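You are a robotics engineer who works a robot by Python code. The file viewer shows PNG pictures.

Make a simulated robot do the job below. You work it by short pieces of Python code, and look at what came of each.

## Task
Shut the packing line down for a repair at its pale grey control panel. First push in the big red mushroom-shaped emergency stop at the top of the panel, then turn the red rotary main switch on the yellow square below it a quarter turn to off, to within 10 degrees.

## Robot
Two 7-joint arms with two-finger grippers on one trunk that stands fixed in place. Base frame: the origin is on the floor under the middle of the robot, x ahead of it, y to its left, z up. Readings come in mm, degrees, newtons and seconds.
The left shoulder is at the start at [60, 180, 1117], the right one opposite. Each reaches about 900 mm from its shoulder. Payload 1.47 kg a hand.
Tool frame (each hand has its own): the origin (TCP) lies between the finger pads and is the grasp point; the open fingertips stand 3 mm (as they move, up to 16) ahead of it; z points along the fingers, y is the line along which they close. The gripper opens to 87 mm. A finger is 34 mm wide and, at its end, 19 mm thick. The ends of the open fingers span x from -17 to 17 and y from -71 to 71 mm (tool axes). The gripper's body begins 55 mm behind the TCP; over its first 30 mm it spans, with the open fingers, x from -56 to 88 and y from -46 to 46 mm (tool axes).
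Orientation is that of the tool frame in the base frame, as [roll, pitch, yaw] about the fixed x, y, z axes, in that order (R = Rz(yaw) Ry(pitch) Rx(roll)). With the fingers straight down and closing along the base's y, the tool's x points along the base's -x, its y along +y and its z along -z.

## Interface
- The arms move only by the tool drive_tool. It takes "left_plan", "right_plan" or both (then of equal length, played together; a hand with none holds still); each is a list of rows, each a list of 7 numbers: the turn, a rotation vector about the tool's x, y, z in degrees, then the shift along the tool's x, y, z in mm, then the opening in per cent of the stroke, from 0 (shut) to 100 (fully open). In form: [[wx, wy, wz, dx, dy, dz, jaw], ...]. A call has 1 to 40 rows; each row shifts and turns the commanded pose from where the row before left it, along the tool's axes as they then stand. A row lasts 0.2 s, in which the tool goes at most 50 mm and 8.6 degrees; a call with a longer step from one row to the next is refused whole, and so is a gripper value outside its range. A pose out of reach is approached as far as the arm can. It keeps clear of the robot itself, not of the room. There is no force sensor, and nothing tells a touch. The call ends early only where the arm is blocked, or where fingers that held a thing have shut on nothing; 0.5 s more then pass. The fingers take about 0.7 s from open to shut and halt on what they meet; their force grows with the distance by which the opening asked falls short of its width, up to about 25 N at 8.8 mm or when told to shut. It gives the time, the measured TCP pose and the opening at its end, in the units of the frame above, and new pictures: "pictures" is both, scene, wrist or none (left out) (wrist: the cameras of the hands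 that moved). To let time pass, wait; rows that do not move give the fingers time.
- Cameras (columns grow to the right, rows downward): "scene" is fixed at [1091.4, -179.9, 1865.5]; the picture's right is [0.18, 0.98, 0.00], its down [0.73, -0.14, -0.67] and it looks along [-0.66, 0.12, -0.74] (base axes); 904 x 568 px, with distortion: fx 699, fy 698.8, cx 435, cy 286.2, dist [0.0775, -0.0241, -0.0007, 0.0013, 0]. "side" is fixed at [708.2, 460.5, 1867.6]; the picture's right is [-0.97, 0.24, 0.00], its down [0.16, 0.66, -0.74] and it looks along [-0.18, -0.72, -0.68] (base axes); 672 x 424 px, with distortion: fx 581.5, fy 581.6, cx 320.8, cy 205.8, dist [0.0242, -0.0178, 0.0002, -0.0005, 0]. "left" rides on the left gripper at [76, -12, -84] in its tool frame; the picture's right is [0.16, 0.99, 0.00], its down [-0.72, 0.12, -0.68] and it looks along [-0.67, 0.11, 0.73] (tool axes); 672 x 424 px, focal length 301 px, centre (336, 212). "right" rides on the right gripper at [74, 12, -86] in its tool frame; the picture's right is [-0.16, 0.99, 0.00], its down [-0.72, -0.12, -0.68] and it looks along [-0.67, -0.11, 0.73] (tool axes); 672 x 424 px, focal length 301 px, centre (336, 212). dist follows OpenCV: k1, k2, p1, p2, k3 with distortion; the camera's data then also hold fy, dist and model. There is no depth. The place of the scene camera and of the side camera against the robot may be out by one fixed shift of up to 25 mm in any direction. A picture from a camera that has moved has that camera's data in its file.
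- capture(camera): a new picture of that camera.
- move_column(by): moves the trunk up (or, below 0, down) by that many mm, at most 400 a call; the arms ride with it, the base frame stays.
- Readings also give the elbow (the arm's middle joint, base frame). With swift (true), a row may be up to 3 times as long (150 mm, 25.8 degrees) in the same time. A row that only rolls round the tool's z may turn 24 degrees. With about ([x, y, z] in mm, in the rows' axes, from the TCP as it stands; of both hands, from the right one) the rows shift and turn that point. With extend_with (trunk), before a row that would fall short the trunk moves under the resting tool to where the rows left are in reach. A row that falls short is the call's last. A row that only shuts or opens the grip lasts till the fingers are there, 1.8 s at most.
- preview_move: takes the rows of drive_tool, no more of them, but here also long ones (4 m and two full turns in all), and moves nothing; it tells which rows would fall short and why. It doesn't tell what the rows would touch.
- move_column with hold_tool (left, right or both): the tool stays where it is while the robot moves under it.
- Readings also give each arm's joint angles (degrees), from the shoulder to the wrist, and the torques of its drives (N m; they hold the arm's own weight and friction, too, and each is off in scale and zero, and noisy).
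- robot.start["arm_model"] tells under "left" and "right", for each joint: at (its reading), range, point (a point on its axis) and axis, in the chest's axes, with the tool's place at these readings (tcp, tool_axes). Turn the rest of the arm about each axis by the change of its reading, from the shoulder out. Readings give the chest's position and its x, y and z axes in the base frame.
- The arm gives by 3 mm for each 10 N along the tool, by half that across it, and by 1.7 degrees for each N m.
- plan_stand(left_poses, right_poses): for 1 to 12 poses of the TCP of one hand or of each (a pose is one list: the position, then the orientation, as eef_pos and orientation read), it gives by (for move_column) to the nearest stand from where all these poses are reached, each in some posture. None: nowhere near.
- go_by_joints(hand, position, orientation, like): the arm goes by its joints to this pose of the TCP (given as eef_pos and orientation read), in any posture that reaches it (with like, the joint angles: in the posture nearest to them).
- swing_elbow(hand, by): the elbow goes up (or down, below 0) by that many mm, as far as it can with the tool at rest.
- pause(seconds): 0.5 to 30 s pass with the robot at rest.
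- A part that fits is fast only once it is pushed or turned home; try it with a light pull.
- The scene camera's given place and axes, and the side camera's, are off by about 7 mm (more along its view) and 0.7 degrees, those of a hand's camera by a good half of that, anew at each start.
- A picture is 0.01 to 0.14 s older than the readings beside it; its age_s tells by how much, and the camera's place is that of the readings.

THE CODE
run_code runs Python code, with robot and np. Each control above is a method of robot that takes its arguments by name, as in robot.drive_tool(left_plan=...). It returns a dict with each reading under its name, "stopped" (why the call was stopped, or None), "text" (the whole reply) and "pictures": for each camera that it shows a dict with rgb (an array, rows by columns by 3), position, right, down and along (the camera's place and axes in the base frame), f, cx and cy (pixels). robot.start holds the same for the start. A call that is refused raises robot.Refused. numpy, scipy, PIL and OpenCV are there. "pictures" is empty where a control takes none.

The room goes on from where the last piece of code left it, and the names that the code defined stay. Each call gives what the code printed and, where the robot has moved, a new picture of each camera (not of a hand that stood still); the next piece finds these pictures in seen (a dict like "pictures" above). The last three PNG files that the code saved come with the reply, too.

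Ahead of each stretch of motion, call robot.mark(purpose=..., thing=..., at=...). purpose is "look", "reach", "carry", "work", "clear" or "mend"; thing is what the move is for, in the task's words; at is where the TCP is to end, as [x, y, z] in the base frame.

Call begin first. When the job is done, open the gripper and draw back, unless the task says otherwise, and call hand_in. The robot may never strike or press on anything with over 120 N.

Request:
begin()

```text
The code runs in /workdir/runs/start0.
time_s: 0.0
left_eef_pos: [440.8, 147.5, 1439.7]
left_orientation: [-180.0, -0.1, 179.9]
left_width: 86.8
left_joint angles: [-24.8, 13.3, 5.1, 61.1, -20.4, 114.6, 22.8]
left_joint torques: [-4.98, -8.91, 1.89, -6.97, 0.02, -0.05, 0.05]
left_elbow: [168.4, 248.0, 1461.3]
right_eef_pos: [395.0, -246.8, 1439.7]
right_orientation: [-180.0, 0.0, 180.0]
right_width: 87.0
right_joint angles: [-16.2, 1.5, 2.7, 69.8, -20.9, 114.0, 11.2]
right_joint torques: [-3.27, -6.11, 2.6, -6.89, 0.05, 0.02, -0.02]
right_elbow: [104.6, -287.0, 1464.9]
trunk travel left (down, up): [-117.0, 113.0]
chest position: [29.4, 0.2, 1116.9]
chest axes: [[1.0, 0.0, 0.0], [0.0, 1.0, 0.0], [0.0, 0.0, 1.0]]
at 0 s; pictures: scene, right, left, side
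```

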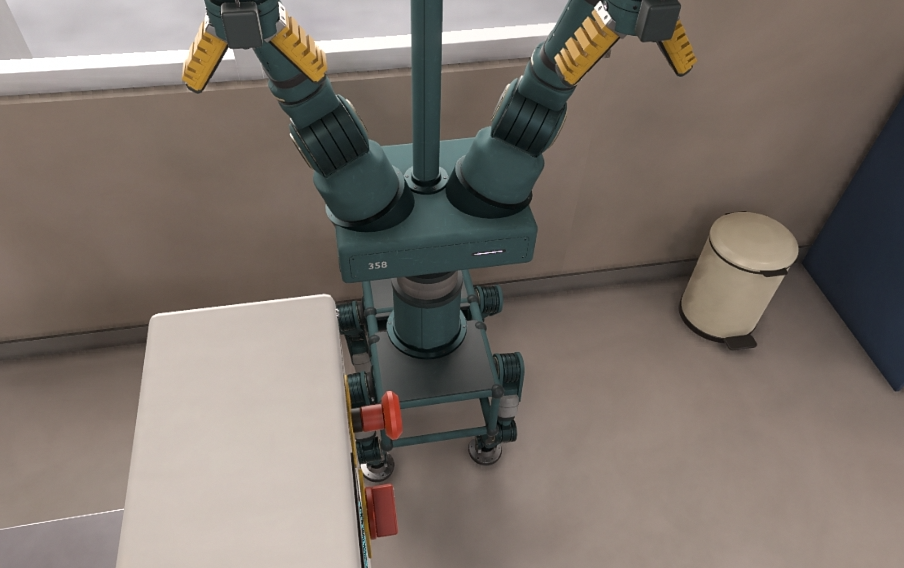

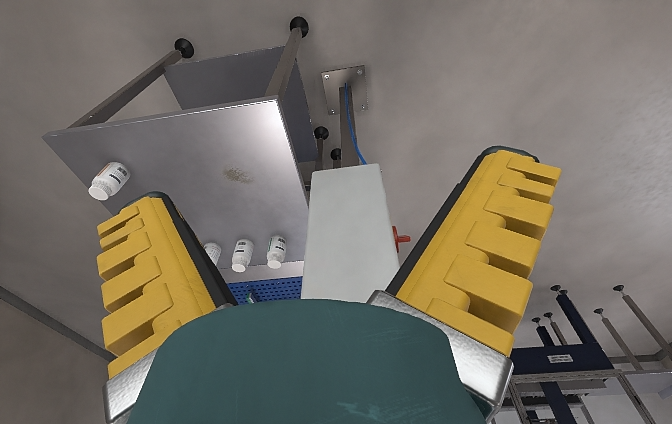

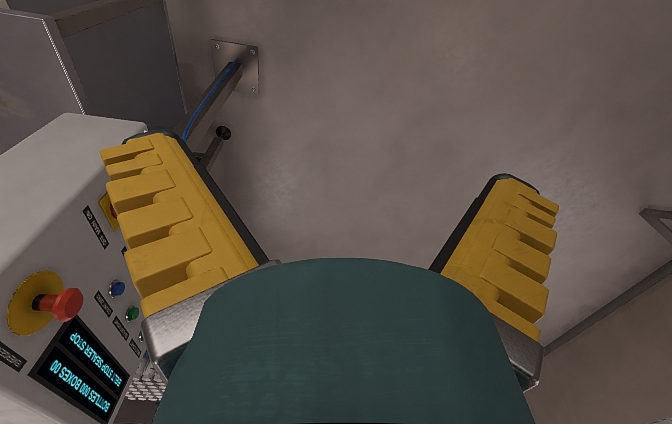

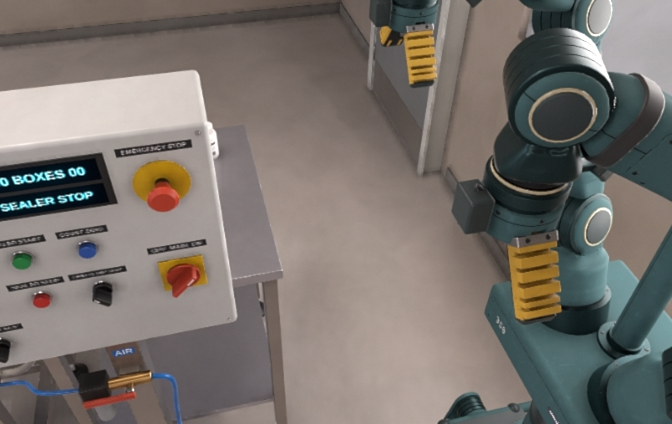

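```python
from PIL import Image
import cv2, json
S=robot.start
print(S.keys())
for k,v in S['pictures'].items():
    print(k,{a:(b if a!='rgb' else b.shape) for a,b in v.items()})
print(json.dumps(S['arm_model'],default=str))
def crop(p,box,sc,name):
    im=Image.fromarray(p['rgb'] if isinstance(p,dict) else p).crop(box); im=im.resize((im.width*sc,im.height*sc),Image.BICUBIC); im.save(name)
P0=S['pictures']
crop(P0['side'],(100,120,250,330),6,'a.png')
crop(P0['scene'],(310,360,430,568),6,'b.png')
crop(P0['left'],(0,170,170,400),5,'c.png')
```

```text
dict_keys(['stopped', 'text', 'time_s', 'left_eef_pos', 'left_orientation', 'left_width', 'left_joint angles', 'left_joint torques', 'left_elbow', 'right_eef_pos', 'right_orientation', 'right_width', 'right_joint angles', 'right_joint torques', 'right_elbow', 'trunk travel left (down, up)', 'chest position', 'chest axes', 'pictures', 'arm_model'])
scene {'position': array([1091.4, -179.9, 1865.5]), 'right': array([0.1841, 0.9829, 0.    ]), 'down': array([ 0.7277, -0.1363, -0.6722]), 'along': array([-0.6607,  0.1237, -0.7404]), 'f': 699.0, 'cx': 435.0, 'cy': 286.2, 'fy': 698.8, 'dist': array([ 0.0775, -0.0241, -0.0007,  0.0013,  0.    ]), 'model': 'radial', 'age_s': 0.049, 'rgb': (568, 904, 3)}
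right {'position': array([ 320.6, -234.6, 1525.9]), 'right': array([1.585e-01, 9.873e-01, 6.000e-04]), 'down': array([ 0.7232, -0.1165,  0.6808]), 'along': array([ 0.6723, -0.1075, -0.7325]), 'f': 300.8, 'cx': 336.0, 'cy': 212.0, 'age_s': 0.039, 'rgb': (424, 672, 3)}
left {'position': array([ 363.7,  134.4, 1523.9]), 'right': array([-1.576e-01,  9.875e-01, -7.000e-04]), 'down': array([0.7239, 0.116 , 0.68  ]), 'along': array([ 0.6715,  0.1067, -0.7332]), 'f': 300.8, 'cx': 336.0, 'cy': 212.0, 'age_s': 0.025, 'rgb': (424, 672, 3)}
side {'position': array([ 708.2,  460.5, 1867.6]), 'right': array([-0.9702,  0.2425,  0.    ]), 'down': array([ 0.1637,  0.6551, -0.7376]), 'along': array([-0.1788, -0.7156, -0.6753]), 'f': 581.5, 'cx': 320.8, 'cy': 205.8, 'fy': 581.6, 'dist': array([ 0.0242, -0.0178,  0.0002, -0.0005,  0.    ]), 'model': 'radial', 'age_s': 0.039, 'rgb': (424, 672, 3)}
{"left": {"at": [-24.84, 13.29, 5.06, 61.05, -20.38, 114.61, 22.76], "range": [[-129.0, 129.0], [-84.0, 118.0], [-147.0, 147.0], [2.0, 147.0], [-164.0, 164.0], [-115.0, 115.0], [-172.0, 172.0]], "point": [[30.0, 122.9, -155.6], [30.0, 179.7, 0.0], [52.8, 206.2, 103.5], [137.6, 248.0, 343.0], [219.3, 227.9, 419.8], [410.8, 147.6, 514.9], [410.8, 147.6, 444.9]], "axis": [[0.0, 0.3429, 0.9394], [0.4201, 0.8525, -0.3112], [-0.2087, -0.243, -0.9473], [0.4963, 0.8083, -0.3166], [-0.8384, 0.3517, -0.4164], [0.3868, 0.9222, 0.0], [0.0, 0.0, 1.0]], "slides": [false, false, false, false, false, false, false], "tcp": [410.8, 147.6, 322.5], "tool_axes": [[-1.0, 0.0, 0.0], [0.0, 1.0, 0.0], [0.0, 0.0, -1.0]]}, "right": {"at": [-16.23, 1.48, 2.69, 69.75, -20.88, 114.05, 11.23], "range": [[-129.0, 129.0], [-84.0, 118.0], [-147.0, 147.0], [2.0, 147.0], [-164.0, 164.0], [-115.0, 115.0], [-172.0, 172.0]], "point": [[30.0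, -122.9, -155.6], [30.0, -179.7, 0.0], [32.7, -216.4, 102.8], [74.5, -290.2, 346.0], [159.4, -287.0, 421.8], [364.1, -246.4, 514.9], [364.1, -246.4, 444.9]], "axis": [[0.0, 0.3429, -0.9394], [-0.2796, 0.9019, 0.3292], [0.0249, -0.336, 0.9416], [-0.3244, 0.8882, 0.3255], [0.8958, 0.1778, 0.4074], [-0.1948, 0.9809, 0.0], [-0.0001, 0.0, -1.0]], "slides": [false, false, false, false, false, false, false], "tcp": [364.1, -246.4, 322.5], "tool_axes": [[-1.0, 0.0, 0.0001], [0.0, 1.0, 0.0], [-0.0001, 0.0, -1.0]]}}
at 0 s; pictures: a.png, b.png, c.png
```

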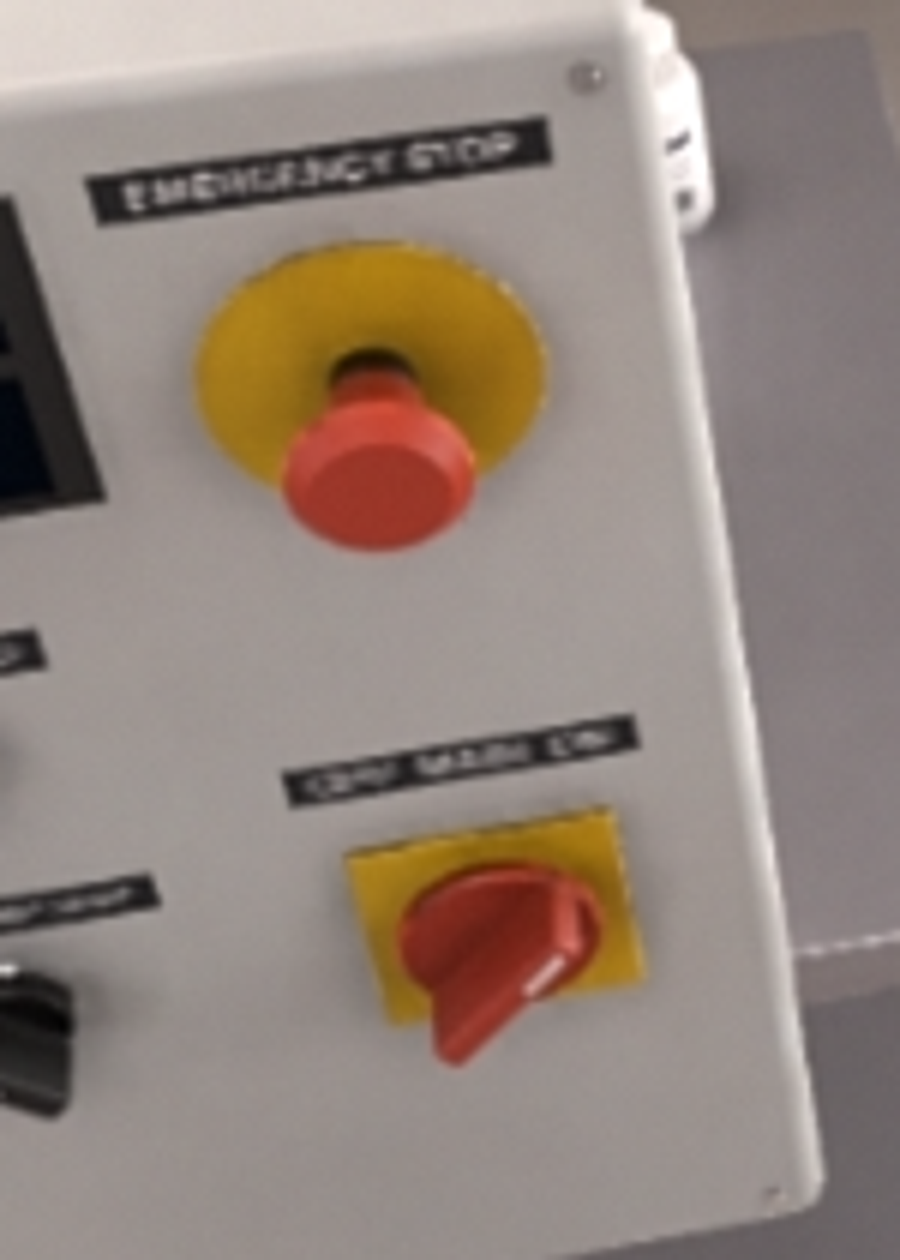

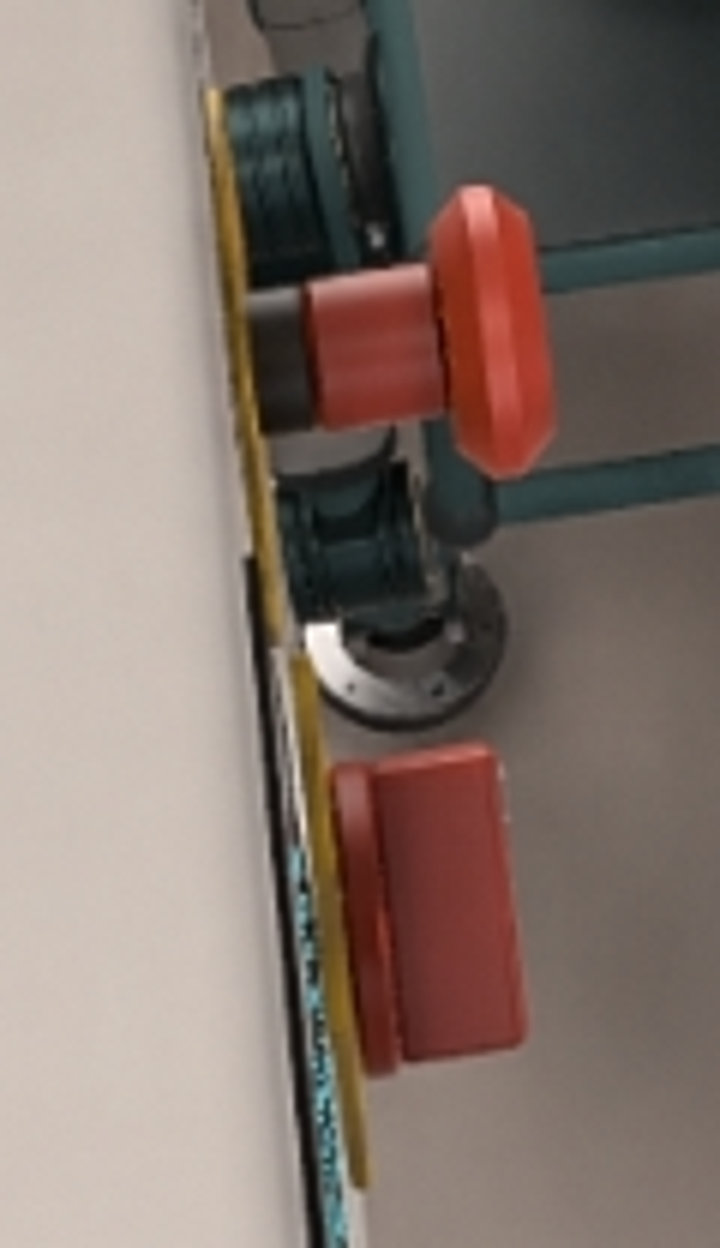

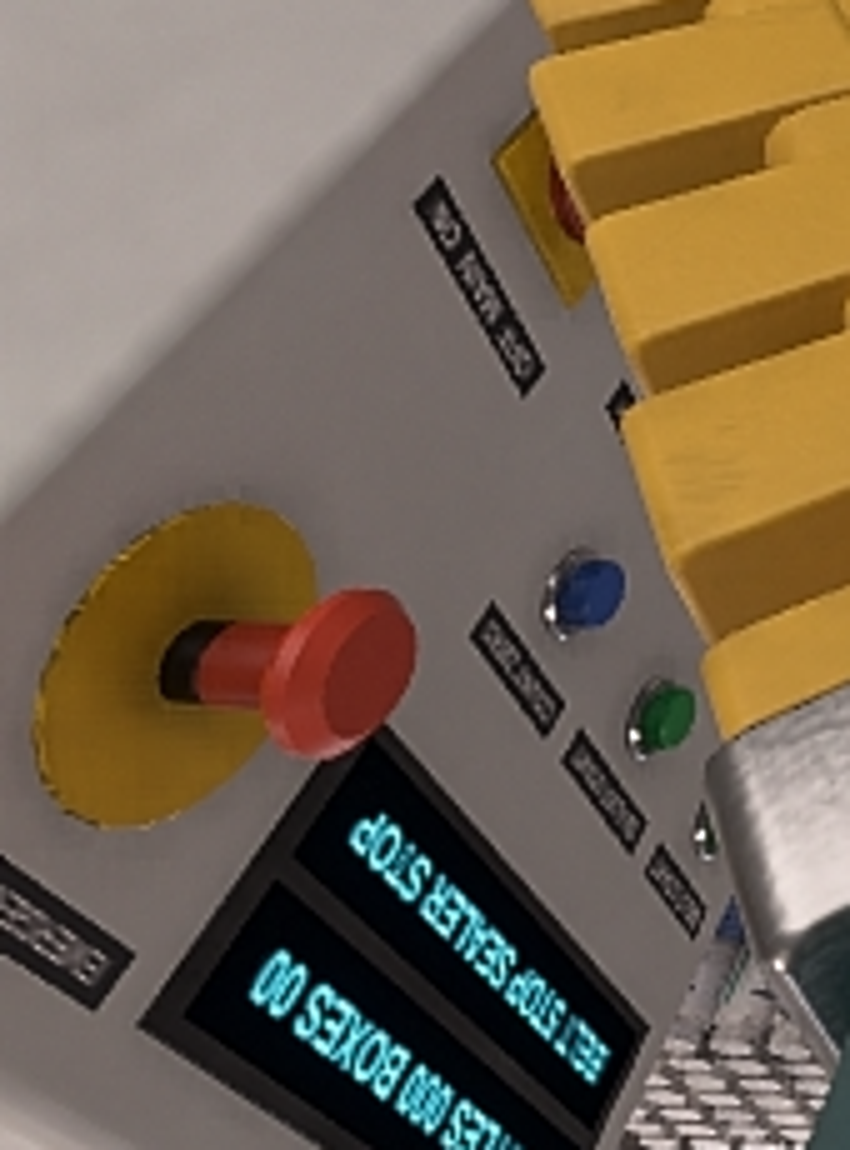

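```python
from scipy.spatial.transform import Rotation as Rot
from scipy.optimize import least_squares
np.set_printoptions(precision=2,suppress=True)
def Kof(c): return np.array([[c['f'],0,c['cx']],[0,c.get('fy',c['f']),c['cy']],[0,0,1.]])
def Rc(c): return np.array([c['right'],c['down'],c['along']],float)
def ray(c,uv):
    d=np.array(c.get('dist',np.zeros(5)),float)
    n=cv2.undistortPoints(np.array([[uv]],float),Kof(c),d)[0,0]
    v=Rc(c).T@np.array([n[0],n[1],1]); return np.array(c['position'],float),v/np.linalg.norm(v)
def proj(c,X):
    X=np.atleast_2d(np.array(X,float)); Y=(X-np.array(c['position']))@Rc(c).T
    return cv2.projectPoints(Y,np.zeros(3),np.zeros(3),Kof(c),np.array(c.get('dist',np.zeros(5)),float))[0][:,0]
def tri(obs):
    A=np.zeros((3,3));b=np.zeros(3)
    for c,uv in obs:
        o,v=ray(c,uv);M=np.eye(3)-np.outer(v,v);A+=M;b+=M@o
    X=np.linalg.solve(A,b)
    return X,[proj(c,X)[0]-uv for c,uv in obs]
sd=lambda u,v:(P0['side'],(100+u/6-.5,120+v/6-.5))
sc=lambda u,v:(P0['scene'],(310+u/6-.5,360+v/6-.5))
lf=lambda u,v:(P0['left'],(u/5-.5,170+v/5-.5))
print('cap face',tri([sd(380,493),sc(547,330),lf(370,677)]))
print('cap face',tri([sd(380,493),sc(547,330)]))
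print('cap face',tri([sd(380,493),lf(370,677)]))
print('cap face',tri([sc(547,330),lf(370,677)]))
print('disc',tri([sd(371,375),sc(243,362),lf(178,662)]))
print('sq TR',tri([sd(612,810),lf(495,160),sc(303,657)]))
print('sq TL',tri([sd(347,857),lf(571,307)]))
print('label TR',tri([sd(634,714),lf(413,206)]))
print('label TL',tri([sd(281,773),lf(526,398)]))
print('disp BR',tri([sd(106,500),lf(385,725)]))
print('disp TR',tri([sd(15,196),lf(137,1023)]))
print('handle top end',tri([sd(570,945),sc(495,745)]))
print('handle bottom end',tri([sd(452,1062),sc(527,1043)]))
crop(P0['right'],(290,140,440,320),6,'a.png')
crop(P0['side'],(0,50,300,424),3,'b.png')
```

```text
cap face (array([ 766.74, -150.21, 1332.59]), [array([6.44, 7.19]), array([-0.62,  6.51]), array([-9.77,  8.8 ])])
cap face (array([ 771.67, -149.17, 1348.84]), [array([ 0.56, -0.64]), array([0.77, 1.14])])
cap face (array([ 775.37, -160.23, 1323.67]), [array([0.76, 8.19]), array([-10.57,   5.11])])
cap face (array([ 757.82, -144.87, 1324.46]), [array([4.13, 1.81]), array([-4.1 , -0.32])])
disc (array([ 765.67, -193.96, 1333.03]), [array([6.9, 6. ]), array([-0.13,  8.07]), array([-10.05,   8.89])])
sq TR (array([ 730.06, -191.74, 1177.57]), [array([6.84, 4.77]), array([-7.95,  5.24]), array([1.49, 6.44])])
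sq TL (array([ 809.4 , -202.67, 1163.36]), [array([1.47, 7.  ]), array([-7.35,  2.97])])
label TR (array([ 729.37, -204.96, 1196.22]), [array([1.22, 6.76]), array([-8.71,  2.98])])
label TL (array([ 820.17, -204.05, 1196.67]), [array([1.35, 7.44]), array([-7.97,  3.37])])
disp BR (array([ 839.87, -192.68, 1306.27]), [array([0.8 , 8.43]), array([-9.81,  4.96])])
disp TR (array([ 841.42, -203.43, 1389.08]), [array([0.05, 8.3 ]), array([-11.47,   6.46])])
handle top end (array([ 751.34, -159.48, 1181.66]), [array([ 1.78, -1.96]), array([2.31, 3.18])])
handle bottom end (array([ 787.51, -160.88, 1143.06]), [array([ 1.71, -1.75]), array([2.18, 2.99])])
at 0 s; pictures: a.png, b.png
```

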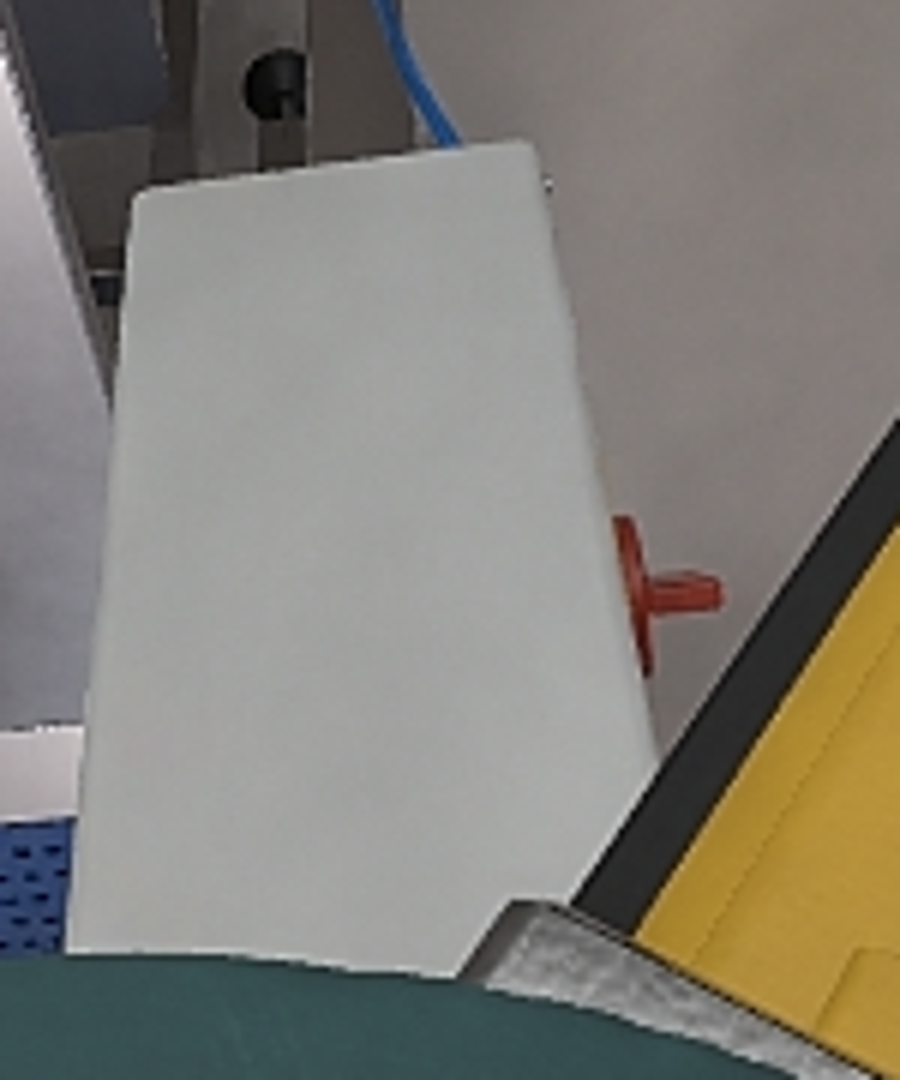

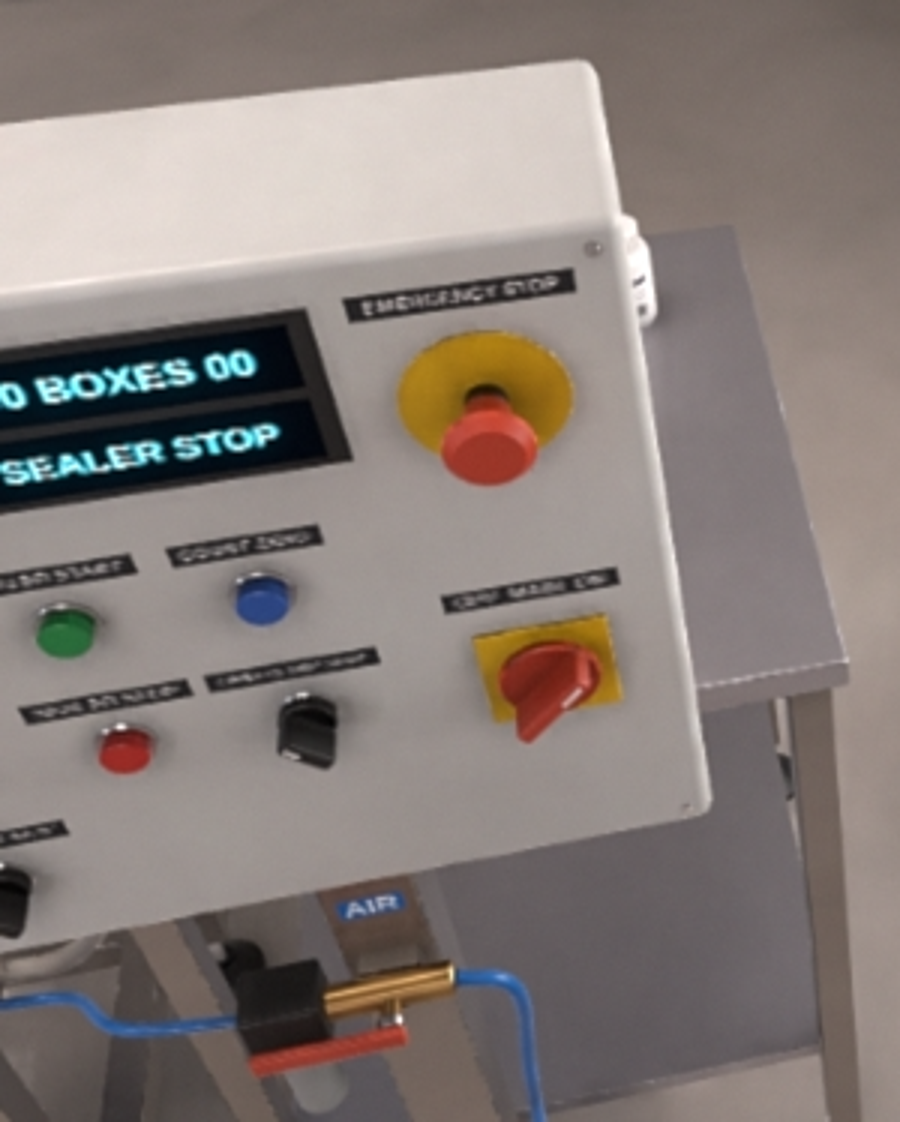

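```python
crop(P0['scene'],(165,0,345,120),6,'a.png')
crop(P0['scene'],(540,0,720,120),6,'b.png')
crop(P0['side'],(360,0,600,340),4,'c.png')
```

```text
at 0 s; pictures: a.png, b.png, c.png
```

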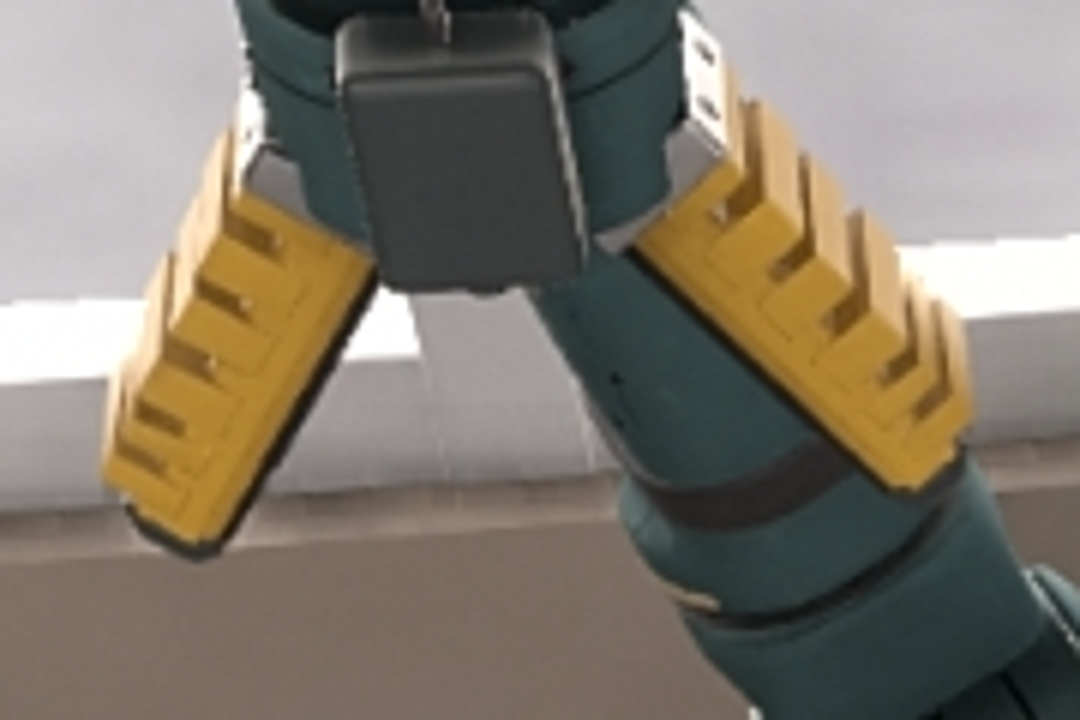

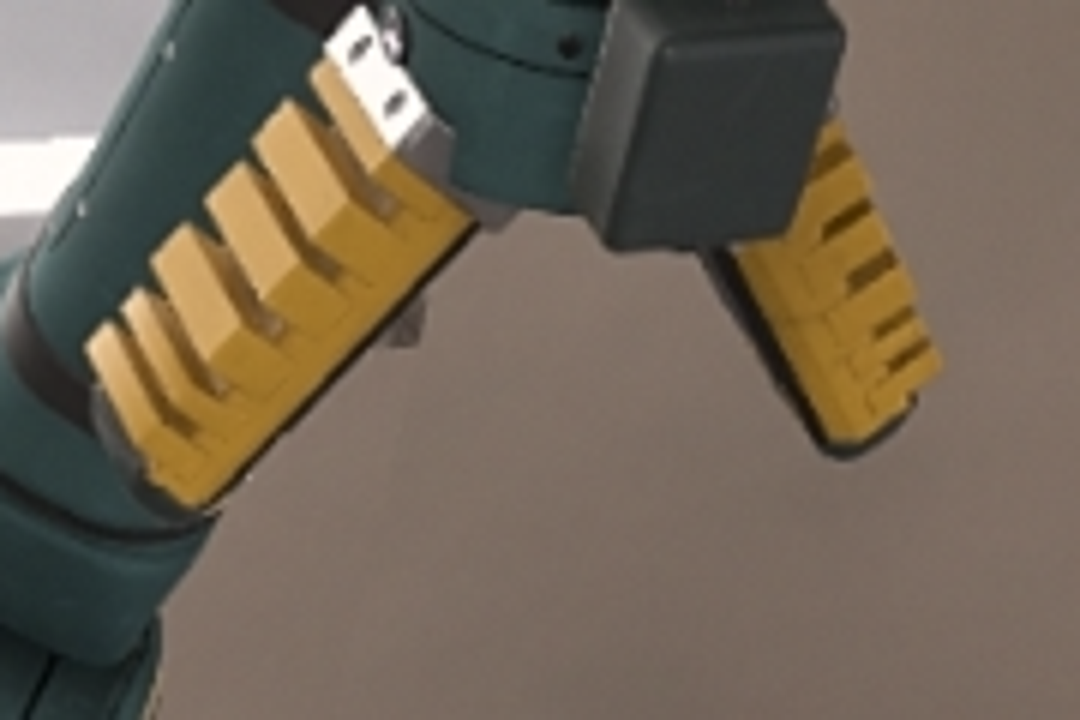

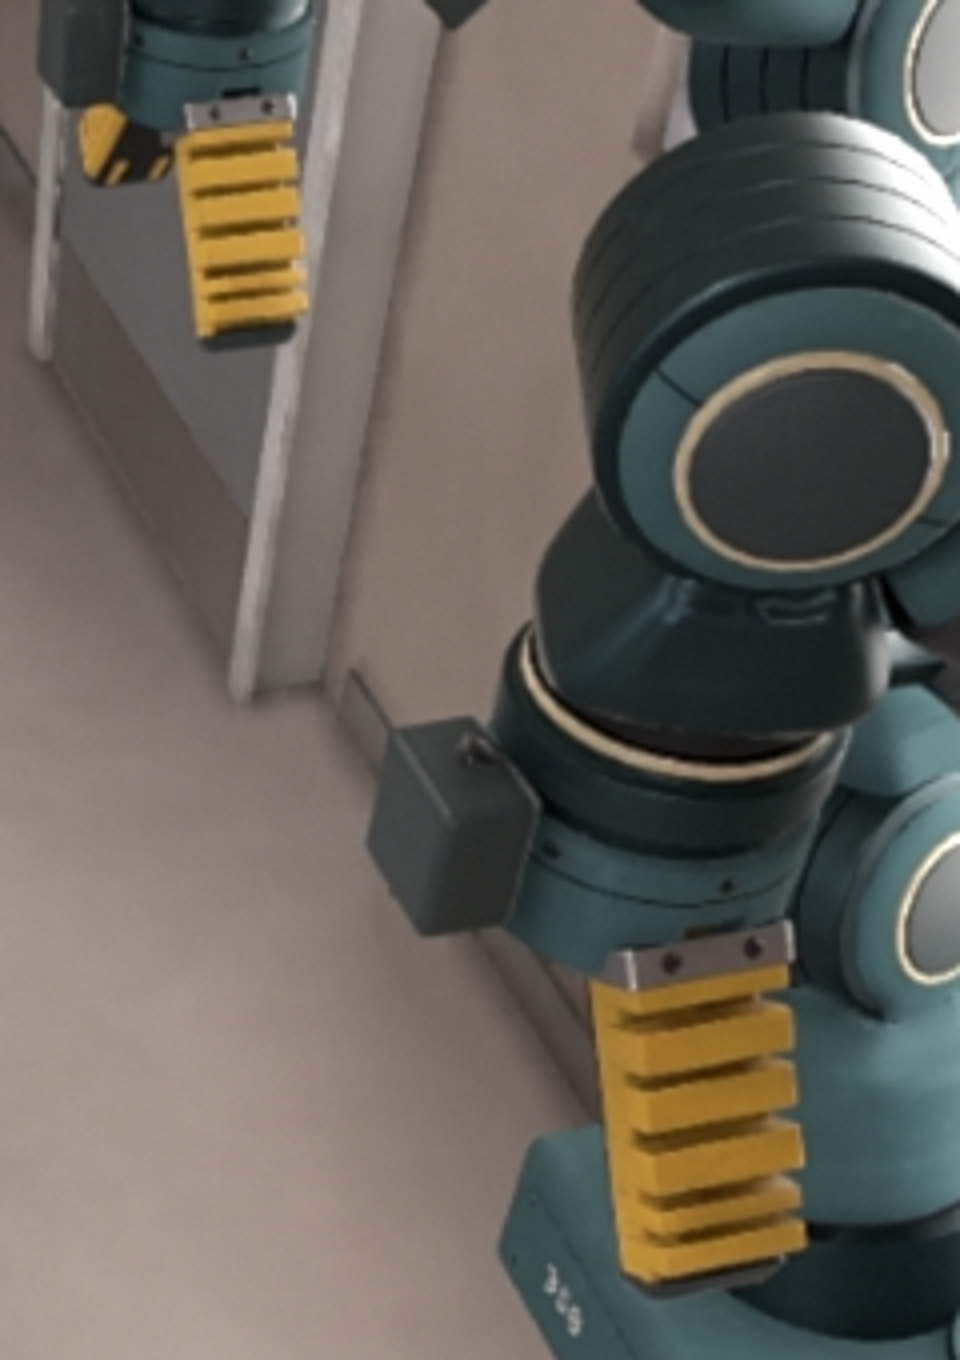

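```python
def RT(r,h): return Rot.from_euler('xyz',r[h+'_orientation'],degrees=True).as_matrix(),np.array(r[h+'_eef_pos'],float)
sa=lambda u,v:('scene',(165+u/6-.5,v/6-.5)); sb=lambda u,v:('scene',(540+u/6-.5,v/6-.5)); s4=lambda u,v:('side',(360+u/4-.5,v/4-.5))
sd=lambda u,v:('side',(100+u/6-.5,120+v/6-.5)); sc=lambda u,v:('scene',(310+u/6-.5,360+v/6-.5)); lf=lambda u,v:('left',(u/5-.5,170+v/5-.5))
rg=lambda u,v:('right',(290+u/6-.5,140+v/6-.5)); s3=lambda u,v:('side',(u/3-.5,50+v/3-.5))
CAM=dict(P0)
# tool features: (name, reading, hand, sx, sy, obs)
TF=[('screw',S,'left',-1,1,s4(672,962)),('screw',S,'left',1,1,s4(753,946)),('screw',S,'right',-1,1,s4(215,112)),('screw',S,'right',1,1,s4(267,106)),
('screw',S,'right',-1,1,sa(706,106)),('screw',S,'right',1,1,sa(705,50)),('screw',S,'left',-1,-1,sb(396,101)),('screw',S,'left',1,-1,sb(361,47)),
('tooth',S,'right',-1,1,sa(972,420)),('tooth',S,'right',-1,-1,sa(104,478)),('tooth',S,'left',-1,-1,sb(140,455)),('tooth',S,'left',-1,1,sb(942,368)),('tooth',S,'left',1,-1,sb(84,348)),
('tooth',S,'left',-1,1,s4(657,1275)),('tooth',S,'left',1,1,s4(806,1243)),('tooth',S,'right',1,1,s4(307,314)),
('tip',S,'right',-1,-1,sa(203,540)),('tip',S,'right',-1,1,sa(897,490)),('tip',S,'left',-1,-1,sb(197,507)),('tip',S,'left',-1,1,sb(840,443))]
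TF0={'screw':[9,45,-65],'tooth':[17,70,-10],'tip':[17,52,0]}
# world features: name:(height over the plane or None, obs)
WF={'cap':(None,[sd(380,493),sc(547,330),lf(370,677)]),
'disc':(1,[sd(371,375),sc(243,362),lf(180,660)]),
'sqTR':(2,[sd(612,810),lf(495,160),sc(308,657)]),'sqTL':(2,[sd(347,857),lf(571,307)]),
'sqBL':(2,[sd(390,1027),sc(365,1188)]),'sqBR':(2,[sd(646,977)]),
'lTR':(0,[sd(634,714),lf(413,206)]),'lTL':(0,[sd(281,773),lf(526,398)]),'lBR':(0,[sd(641,748),lf(439,176)]),'lBL':(0,[sd(290,809),lf(547,368)]),
'dBR':(1,[sd(106,500),lf(385,725)]),'dTR':(1,[sd(15,196),lf(137,1023)]),
'eTL':(0,[sd(84,178),lf(98,1011)]),'eBL':(0,[sd(98,227),lf(136,957)]),
'blue':(None,[s3(263,604),lf(595,594)]),'green':(None,[s3(65,637),lf(672,718)]),
'hT':(None,[sd(570,945),sc(497,745)]),'hB':(None,[sd(452,1062),sc(527,1043)]),
'hC':(None,[sd(511,1003),sc(512,894),rg(722,594)]),
'hub':(None,[sd(501,935),sc(385,915),rg(640,597)]),
}
def camfix(c,dp,dr,local=False):
    c2=dict(c); R=Rc(c)
    U,_,Vt=np.linalg.svd(R);R=U@Vt
    R2=Rot.from_rotvec(np.radians(dr)).as_matrix()@R
    c2['right'],c2['down'],c2['along']=R2
    c2['position']=np.array(c['position'])+(R.T@dp if local else dp); return c2
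def solve(verbose=True):
    names=list(WF);tn=list(TF0)
    x0=[np.zeros(27),[0,-195]]+[TF0[k] for k in tn]
    for n in names:
        o=WF[n][1]
        if len(o)>1: x0.append(tri([(CAM[c],uv) for c,uv in o])[0])
        else:
            p,v=ray(CAM[o[0][0]],o[0][1]); x0.append(p+v*(-195-p[1])/v[1])
    x0=np.concatenate(x0)
    def fix(x,k,c):
        i=['sce','sid','lef','rig'].index(k[:3]); e=x[3+6*i:9+6*i]
        return camfix(c,e[:3]+(x[:3] if i<2 else 0),e[3:],i>=2)
    def res(x,pr=False):
        C={k:fix(x,k,c) for k,c in CAM.items()}
        r=[x[:3]/12]
        for i in range(4):
            e=x[3+6*i:9+6*i]; r+= [e[:3]/(5 if i<2 else 2.5),e[3:]/(.45 if i<2 else .27)]
        a=np.radians(x[27]); n=np.array([-np.sin(a),np.cos(a),0]); p0=np.array([765,x[28],0])
        for nm,rd,h,sx,sy,(c,uv) in TF:
            j=29+3*tn.index(nm);R,T=RT(rd,h); e=proj(C[c],T+R@(x[j:j+3]*[sx,sy,1]))[0]-uv; r.append(e/1.)
            if pr: print(nm,h,c,e)
        for i,nm in enumerate(names):
            j=29+3*len(tn)+3*i;X=x[j:j+3];h,o=WF[nm]
            es=[proj(C[c],X)[0]-uv for c,uv in o]; r+=[e/.7 for e in es]
            if h is not None: r.append([((X-p0)@n-h)/.7])
            if pr: print(nm,X,'h %.1f'%((X-p0)@n),np.concatenate(es))
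        return np.concatenate(r)
    s=least_squares(res,x0,loss='soft_l1',f_scale=1.5)
    x=s.x
    if verbose: res(x,True)
    sg=np.sqrt(np.diag(np.linalg.inv(s.jac.T@s.jac)))
    print('shift',x[:3],'\n',x[3:27].reshape(4,6),'plane',x[27:29],sg[27:29],'\ntool',x[29:29+3*len(tn)],'cap sd',sg[29+3*len(tn):32+3*len(tn)])
    return {n:x[29+3*len(tn)+3*i:32+3*len(tn)+3*i] for i,n in enumerate(names)},(lambda k,c:fix(x,k,c)),x
W,FIX,xx=solve()
```

```text
screw left side [-0.05 -0.18]
screw left side [-0.06  0.15]
screw right side [-0.08  0.3 ]
screw right side [0.07 0.38]
screw right scene [ 0.01 -0.23]
screw right scene [-0.43 -0.1 ]
screw left scene [-0.14 -0.05]
screw left scene [-0.14 -0.11]
tooth right scene [-0.04  0.48]
tooth right scene [-0.48  0.89]
tooth left scene [-0.03 -0.89]
tooth left scene [0.01 0.95]
tooth left scene [ 0.39 -0.39]
tooth left side [ 0.62 -0.19]
tooth left side [-0.19  0.29]
tooth right side [ 0.12 -1.02]
tip right scene [0.44 0.12]
tip right scene [0.74 0.14]
tip left scene [ 0.21 -0.43]
tip left scene [ 0.02 -0.01]
cap [ 766.34 -145.57 1323.36] h 43.5 [-0.21  0.59 -0.32 -0.27  0.06  0.17]
disc [ 765.08 -189.12 1323.71] h -0.0 [ 0.77 -0.25  0.32  0.05  0.6   0.47]
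sqTR [ 730.72 -187.2  1167.13] h 2.4 [-0.05 -0.12  0.21 -0.03 -0.52 -0.01]
sqTL [ 799.39 -186.71 1166.91] h 1.9 [ 0.09 -0.14  0.24  0.06]
sqBL [ 798.8  -186.77 1098.6 ] h 1.9 [ 0.75 -0.76  0.58  0.46]
sqBR [ 730.12 -187.58 1097.77] h 2.0 [ 0. -0.]
lTR [ 720.96 -189.59 1198.97] h 0.1 [-0.21 -0.13 -0.05 -0.21]
lTL [ 810.17 -188.48 1199.13] h -0.0 [ 0.04  0.14 -0.09  0.08]
lBR [ 720.68 -189.62 1186.01] h 0.1 [-0.17 -0.11 -0.03 -0.17]
lBL [ 810.31 -188.55 1185.83] h -0.1 [0.11 0.03 0.09 0.13]
dBR [ 832.93 -185.93 1300.78] h 2.2 [-1.47 -0.06 -3.19 -2.45]
dTR [ 830.48 -187.51 1387.75] h 0.7 [0.3  0.25 0.22 0.42]
eTL [ 816.03 -188.4  1389.5 ] h -0.0 [-0.01  0.27 -0.13  0.09]
eBL [ 815.91 -188.4  1376.67] h -0.0 [ 0.01 -0.14  0.08 -0.04]
blue [ 890.37 -179.61 1223.  ] h 7.7 [ 0.    0.02 -0.02  0.01]
green [ 980.66 -178.84 1223.04] h 7.3 [ 0.02  0.14 -0.13  0.08]
hT [ 745.99 -155.21 1152.93] h 34.1 [ 0.17 -0.18  0.1   0.13]
hB [ 783.14 -156.07 1113.33] h 32.8 [-0.27  0.27 -0.16 -0.2 ]
hC [ 765.01 -155.38 1134.55] h 33.7 [-0.57 -0.16  0.23 -0.21 -0.33 -0.45]
hub [ 765.02 -179.01 1134.06] h 10.1 [ 0.11  0.3  -0.59  0.03  0.89  0.17]
shift [ -3.5    6.53 -10.88] 
 [[ 1.78 -4.22  1.15  0.52  0.01  1.2 ]
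 [-2.45  6.13 -2.96 -0.04 -0.14  0.47]
 [ 0.55  1.28 -0.73  0.14  0.11 -0.  ]
 [ 3.08 -1.89 -0.28 -0.22 -0.4   0.08]] plane [   0.8 -189.1] [0.75 1.23] 
tool [  9.35  36.76 -65.36  17.25  73.99  -8.94  14.72  60.18   4.89] cap sd [1.43 1.26 3.09]
at 0 s; pictures: none, as the robot has not moved
```

```python
def frame(z,xh):
    z=np.array(z,float);z/=np.linalg.norm(z);x=np.array(xh,float);x=x-z*(x@z);x/=np.linalg.norm(x);return np.column_stack([x,np.cross(z,x),z])
def eul(R): return Rot.from_matrix(R).as_euler('xyz',degrees=True)
def lean(a,b=0): return [np.tan(np.radians(a)),-1,np.tan(np.radians(b))]
AM=S['arm_model']['left']
def fk(q,chest):
    R=np.eye(3);t=np.zeros(3);pts=[]
    for i in range(7):
        ax=np.array(AM['axis'][i]);p=np.array(AM['point'][i]);pts.append((R@p+t+chest,R@ax))
        Ri=Rot.from_rotvec(ax*np.radians(q[i]-AM['at'][i])).as_matrix()
        t=t+R@(p-Ri@p);R=R@Ri
    return R@np.array(AM['tool_axes']).T,R@np.array(AM['tcp'])+t+chest,pts
def ik(R,T,q0,chest):
    lo,hi=np.array(AM['range']).T
    def f(q):
        R2,T2,_=fk(q,chest);return np.r_[T2-T,np.degrees(Rot.from_matrix(R.T@R2).as_rotvec())*5,(q-q0)*.01]
    s=least_squares(f,np.clip(q0,lo+.1,hi-.1),bounds=(lo,hi));return s.x,np.abs(s.fun[:6]).max()
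def rows_of(R,T,poses):
    out=[]
    for R2,T2,j in poses:
        out.append([*np.degrees(Rot.from_matrix(R.T@R2).as_rotvec()),*(R.T@(T2-T)),j]);R,T=R2,T2
    return [[float(a) for a in r] for r in out]
for a in (0,4,6,7,8,10):
    ps=[[765,-161,1133,*eul(frame(lean(a),xh))] for xh in ([-1,0,1],[-.05,0,1],[1,0,1])]
    print('switch',a,robot.plan_stand(left_poses=[[float(v) for v in p] for p in ps])['text'])
for a,b in ((8,0),(10,0),(12,0),(14,0),(16,0),(18,0),(15,4)):
    print('stop',a,b,robot.plan_stand(left_poses=[[774,-145,1323,*[float(v) for v in eul(frame(lean(a,b),[-1,0,0]))]]])['text'])
R0,T0=RT(S,'left')
Rp=frame(lean(16,3),[-1,0,0])
print(robot.preview_move(left_plan=rows_of(R0,T0,[(Rp,np.array([772,-80,1323.]),0),(Rp,np.array([772,-148,1323.]),0)])))
```

```text
switch 0 by: None
switch 4 by: None
switch 6 by: None
switch 7 by: None
switch 8 by: None
switch 10 by: None
stop 8 0 by: None
stop 10 0 by: None
stop 12 0 by: None
stop 14 0 by: None
stop 16 0 by: None
stop 18 0 by: None
stop 15 4 by: None
{'stopped': None, 'text': 'every row is in reach', 'every row is in reach': '', 'pictures': {}}
at 0 s; pictures: scene, side
```

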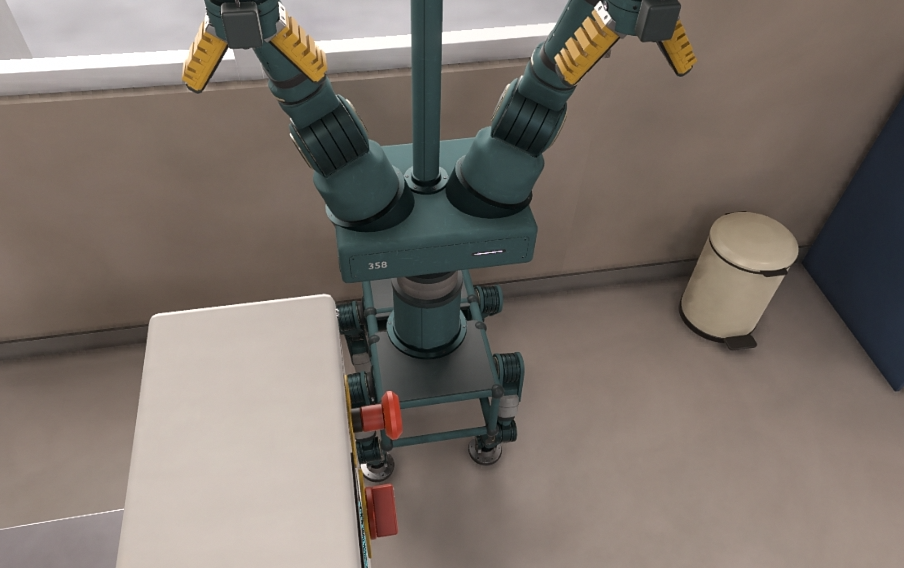

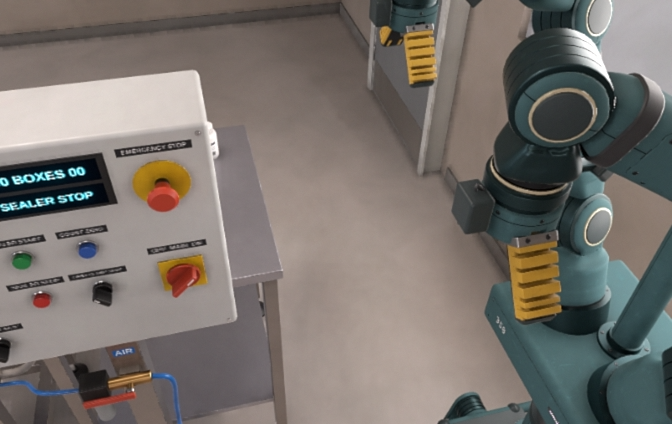

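```python
chest=np.array(S['chest position']);sh=chest+[30,179.7,0]
def wd(R,T): return np.linalg.norm(T-192.4*R[:,2]-sh)
def hx(th): return [-np.sin(np.radians(th)),0,np.cos(np.radians(th))]  # th clockwise from up seen from the front
for a,b in ((10,0),(12,0),(14,0),(16,0),(18,0),(14,3),(16,3)):
    Rp=frame(lean(a,b),[-1,0,0]); T=np.array([766,-166,1323])-Rp@[10,0,16]
    print('stop',a,b,T,wd(Rp,T),robot.preview_move(left_plan=rows_of(R0,T0,[(Rp,T+[0,60,0],0),(Rp,T,0)]))['text'])
for a in (0,4,6,7,8,10,12):
    ps=[(Rp,T+[0,60,0],0)]
    Rs=frame(lean(a),hx(45));Ts=np.array([765,-161,1133.])
    ps+=[(Rs,Ts+[0,60,0],50),(Rs,Ts,50)]+[(frame(lean(a),hx(t)),Ts,0) for t in (22,0,-22,-45)]
    print('switch',a,wd(Rs,Ts),robot.preview_move(left_plan=rows_of(R0,T0,ps))['text'])
```

```text
stop 10 0 [ 773.07 -148.51 1323.  ] 724.2458358326483 left hand would fall short: row 1, 2 (row 1: the arm is stretched; short by 20.0 mm and 4.0 degrees; the last pose is in reach with the trunk moved by 100.0 mm; with extend_with the robot looks for a place from which the rows are in reach)
stop 12 0 [ 772.45 -148.27 1323.  ] 717.6838431150313 left hand would fall short: row 1, 2 (row 1: the arm is stretched; short by 6.0 mm and 1.0 degrees; the last pose is in reach with the trunk moved by 50.0 mm; with extend_with the robot looks for a place from which the rows are in reach)
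stop 14 0 [ 771.83 -148.06 1323.  ] 711.2239391198975 left hand would fall short: row 2 (row 2: the arm is stretched; short by 30.0 mm and 0.0 degrees; the last pose is in reach with the trunk moved by 50.0 mm; with extend_with the robot looks for a place from which the rows are in reach)
stop 16 0 [ 771.2  -147.86 1323.  ] 704.8769080629565 every row is in reach
stop 18 0 [ 770.57 -147.69 1323.  ] 698.653663151712 every row is in reach
stop 14 3 [ 771.84 -148.08 1322.06] 708.3098044287989 left hand would fall short: row 2 (row 2: the arm is stretched; short by 10.0 mm and 0.0 degrees; the last pose is in reach with the trunk moved by 50.0 mm; with extend_with the robot looks for a place from which the rows are in reach)
stop 16 3 [ 771.21 -147.89 1322.05] 701.9649337765471 every row is in reach
switch 0 721.2370068153741 left hand would fall short: row 2, 3, 4, 5, 6, 7 (row 2: the arm is stretched; short by 21.0 mm and 5.0 degrees; no clear posture reaches the last pose from here; it does with the tool turned by [0.0, 0.0, 30.0] degrees about the base axes; with extend_with the robot looks for a place from which the rows are in reach)
switch 4 708.2107336073503 left hand would fall short: row 3, 4, 5, 6, 7 (row 3: the arm is stretched; short by 11.0 mm and 0.0 degrees; no clear posture reaches the last pose from here; it does with the tool turned by [0.0, 0.0, 30.0] degrees about the base axes; with extend_with the robot looks for a place from which the rows are in reach)
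switch 6 701.7979733524975 every row is in reach
switch 7 698.6209724556647 every row is in reach
switch 8 695.4652188186237 every row is in reach
switch 10 689.2224962342917 every row is in reach
switch 12 683.079983047906 every row is in reach
at 0 s; pictures: scene, side
```

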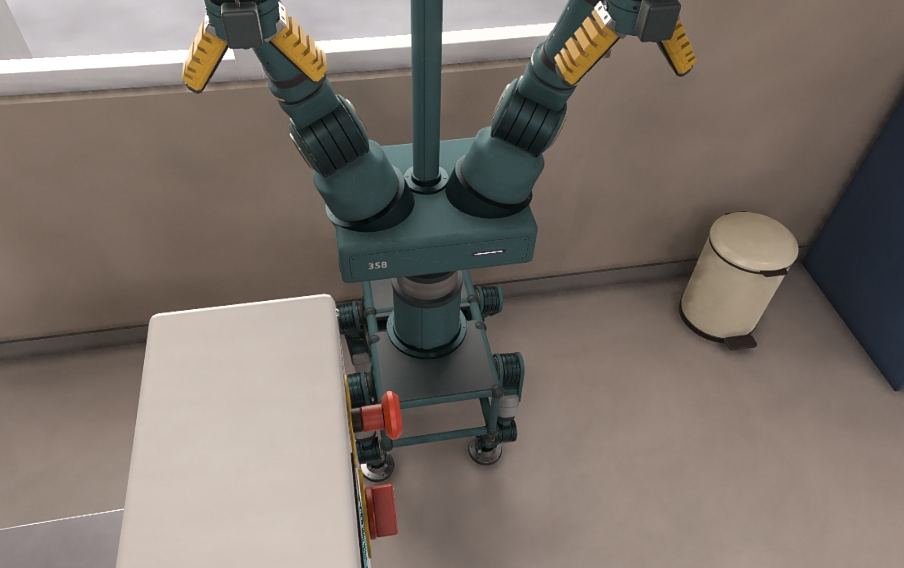

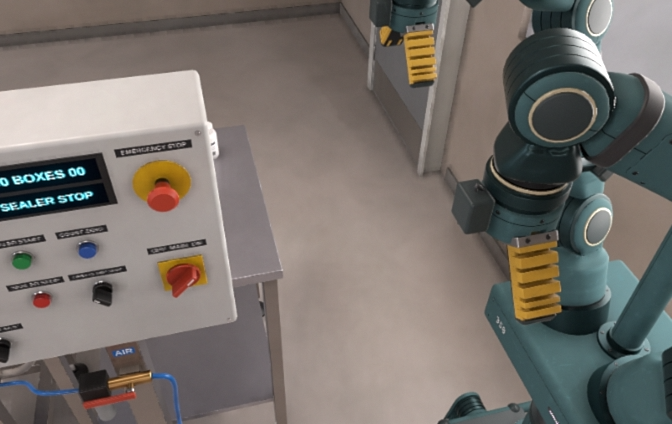

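```python
from scipy.spatial.transform import Slerp
def ease(s): return s*s*(3-2*s)
def seg(Ra,Ta,Rb,Tb,n,ja,jb,ctrl=None,e=ease):
    sl=Slerp([0,1],Rot.from_matrix([Ra,Rb]));out=[]
    for i in range(1,n+1):
        s=e(i/n);pts=[np.array(p,float) for p in [Ta]+(ctrl or [])+[Tb]]
        while len(pts)>1: pts=[a*(1-s)+b*s for a,b in zip(pts,pts[1:])]
        out.append((sl(min(s,1)).as_matrix(),pts[0],ja+(jb-ja)*min(1,s*1.3)))
    return out
Rp=frame(lean(19,4),[-1,0,0])
Tpre=np.array([766,-110.5,1323.4])-Rp@[10,0,16]
rows=rows_of(R0,T0,seg(R0,T0,Rp,Tpre,18,100,0,ctrl=[Tpre+[-40,130,10]]))
print(Tpre,eul(Rp),wd(Rp,Tpre+[0,-60,0]),np.linalg.norm(np.array(rows)[:,:3],axis=1).max(),np.linalg.norm(np.array(rows)[:,3:6],axis=1).max())
pv=robot.preview_move(left_plan=rows)['text'];print(pv)
if pv.startswith('every'):
    robot.mark(purpose='reach',thing='emergency stop',at=[float(v) for v in Tpre])
    r1=robot.drive_tool(left_plan=rows);print(r1['text'])
```

```text
[ 770.26  -92.16 1322.12] [ -86.22   -1.3  -161.09] 692.889330903578 7.924088072289266 39.43094845849255
every row is in reach
time_s: 4.1
left_eef_pos: [771.2, -92.7, 1322.7]
left_orientation: [-86.1, -1.1, -161.0]
left_width: 0.1
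left_joint angles: [-1.4, 61.2, 36.3, 40.7, 42.9, 46.3, 1.5]
left_joint torques: [-9.35, -23.7, 5.24, -5.78, 1.05, -0.17, 0.0]
left_elbow: [391.6, 200.9, 1267.0]
right_eef_pos: [395.1, -246.8, 1439.6]
right_orientation: [-180.0, 0.0, 180.0]
right_width: 87.0
right_joint angles: [-16.2, 1.5, 2.7, 69.8, -20.9, 114.0, 11.2]
right_joint torques: [-3.29, -6.05, 2.53, -6.75, 0.03, 0.01, -0.03]
right_elbow: [103.0, -289.2, 1462.0]
left joints allow a turn about the tool's z of: [190.0, -170.0]
trunk travel left (down, up): [-117.0, 113.0]
chest position: [29.5, 0.2, 1116.9]
chest axes: [[1.0, 0.0, -0.0001], [0.0, 1.0, 0.0], [0.0001, 0.0, 1.0]]
at 4 s; pictures: scene, left, side
```

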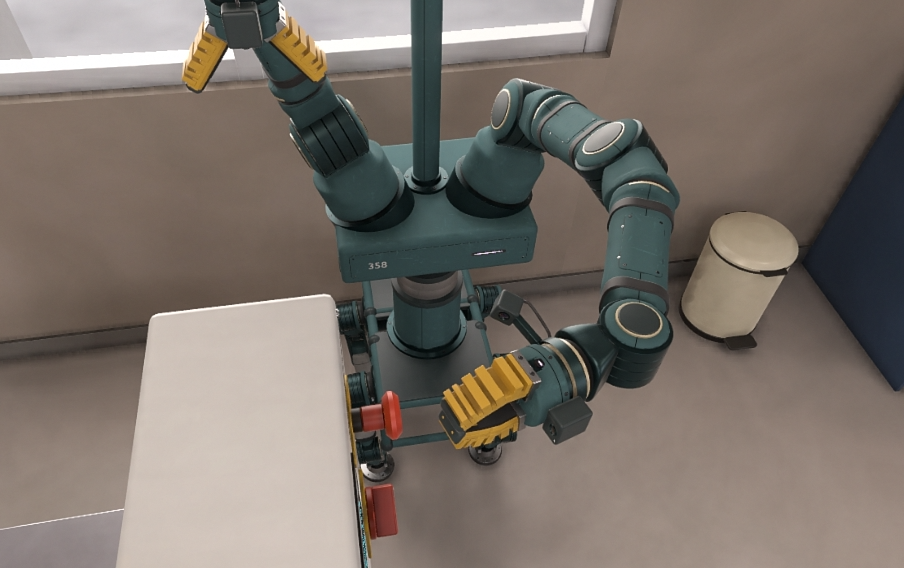

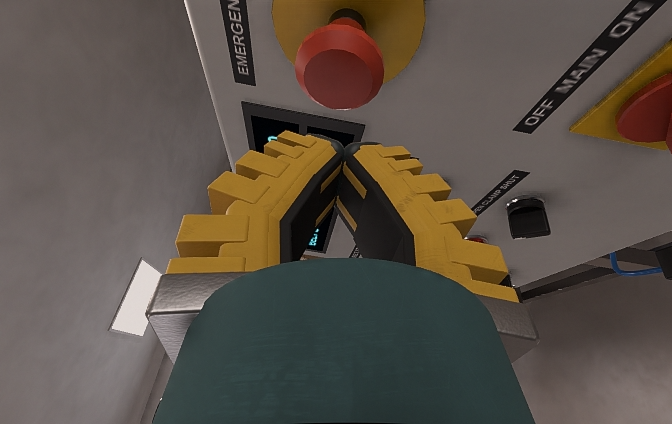

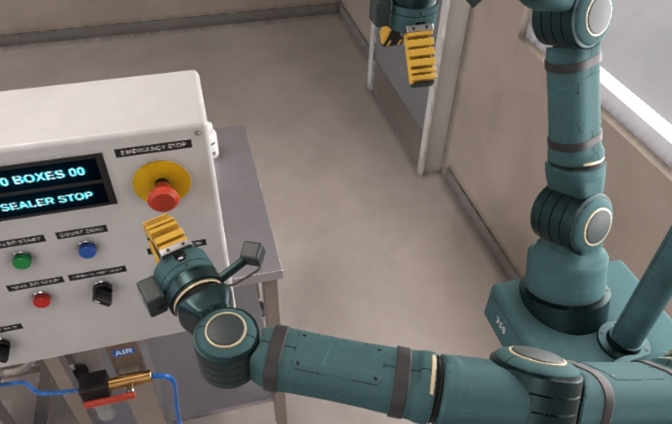

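```python
P1=dict(seen)
crop(P1['scene'],(330,330,550,480),5,'a.png')
crop(P1['left'],(200,0,460,200),4,'b.png')
crop(P1['left'],(452,0,672,250),4,'c.png')
cl=FIX('left',P1['left'])
for n in W: print(n,proj(cl,W[n])[0])
```

```text
cap [345.64 101.81]
disc [354.53  41.02]
sqTR [711.85  45.3 ]
sqTL [580.97 146.45]
sqBL [677.59 165.62]
sqBR [847.83  75.79]
lTR [669.43   3.13]
lTL [522.19 145.72]
lBR [698.3    9.32]
lBL [540.51 149.55]
dBR [366.75 142.02]
dTR [244.46 113.56]
eTL [239.39  95.33]
eBL [259.2  99.2]
blue [436.62 207.38]
green [402.28 245.3 ]
hT [732.18 128.29]
hB [708.55 187.54]
hC [715.59 161.83]
hub [695.4  127.54]
at 4 s; pictures: a.png, b.png, c.png
```

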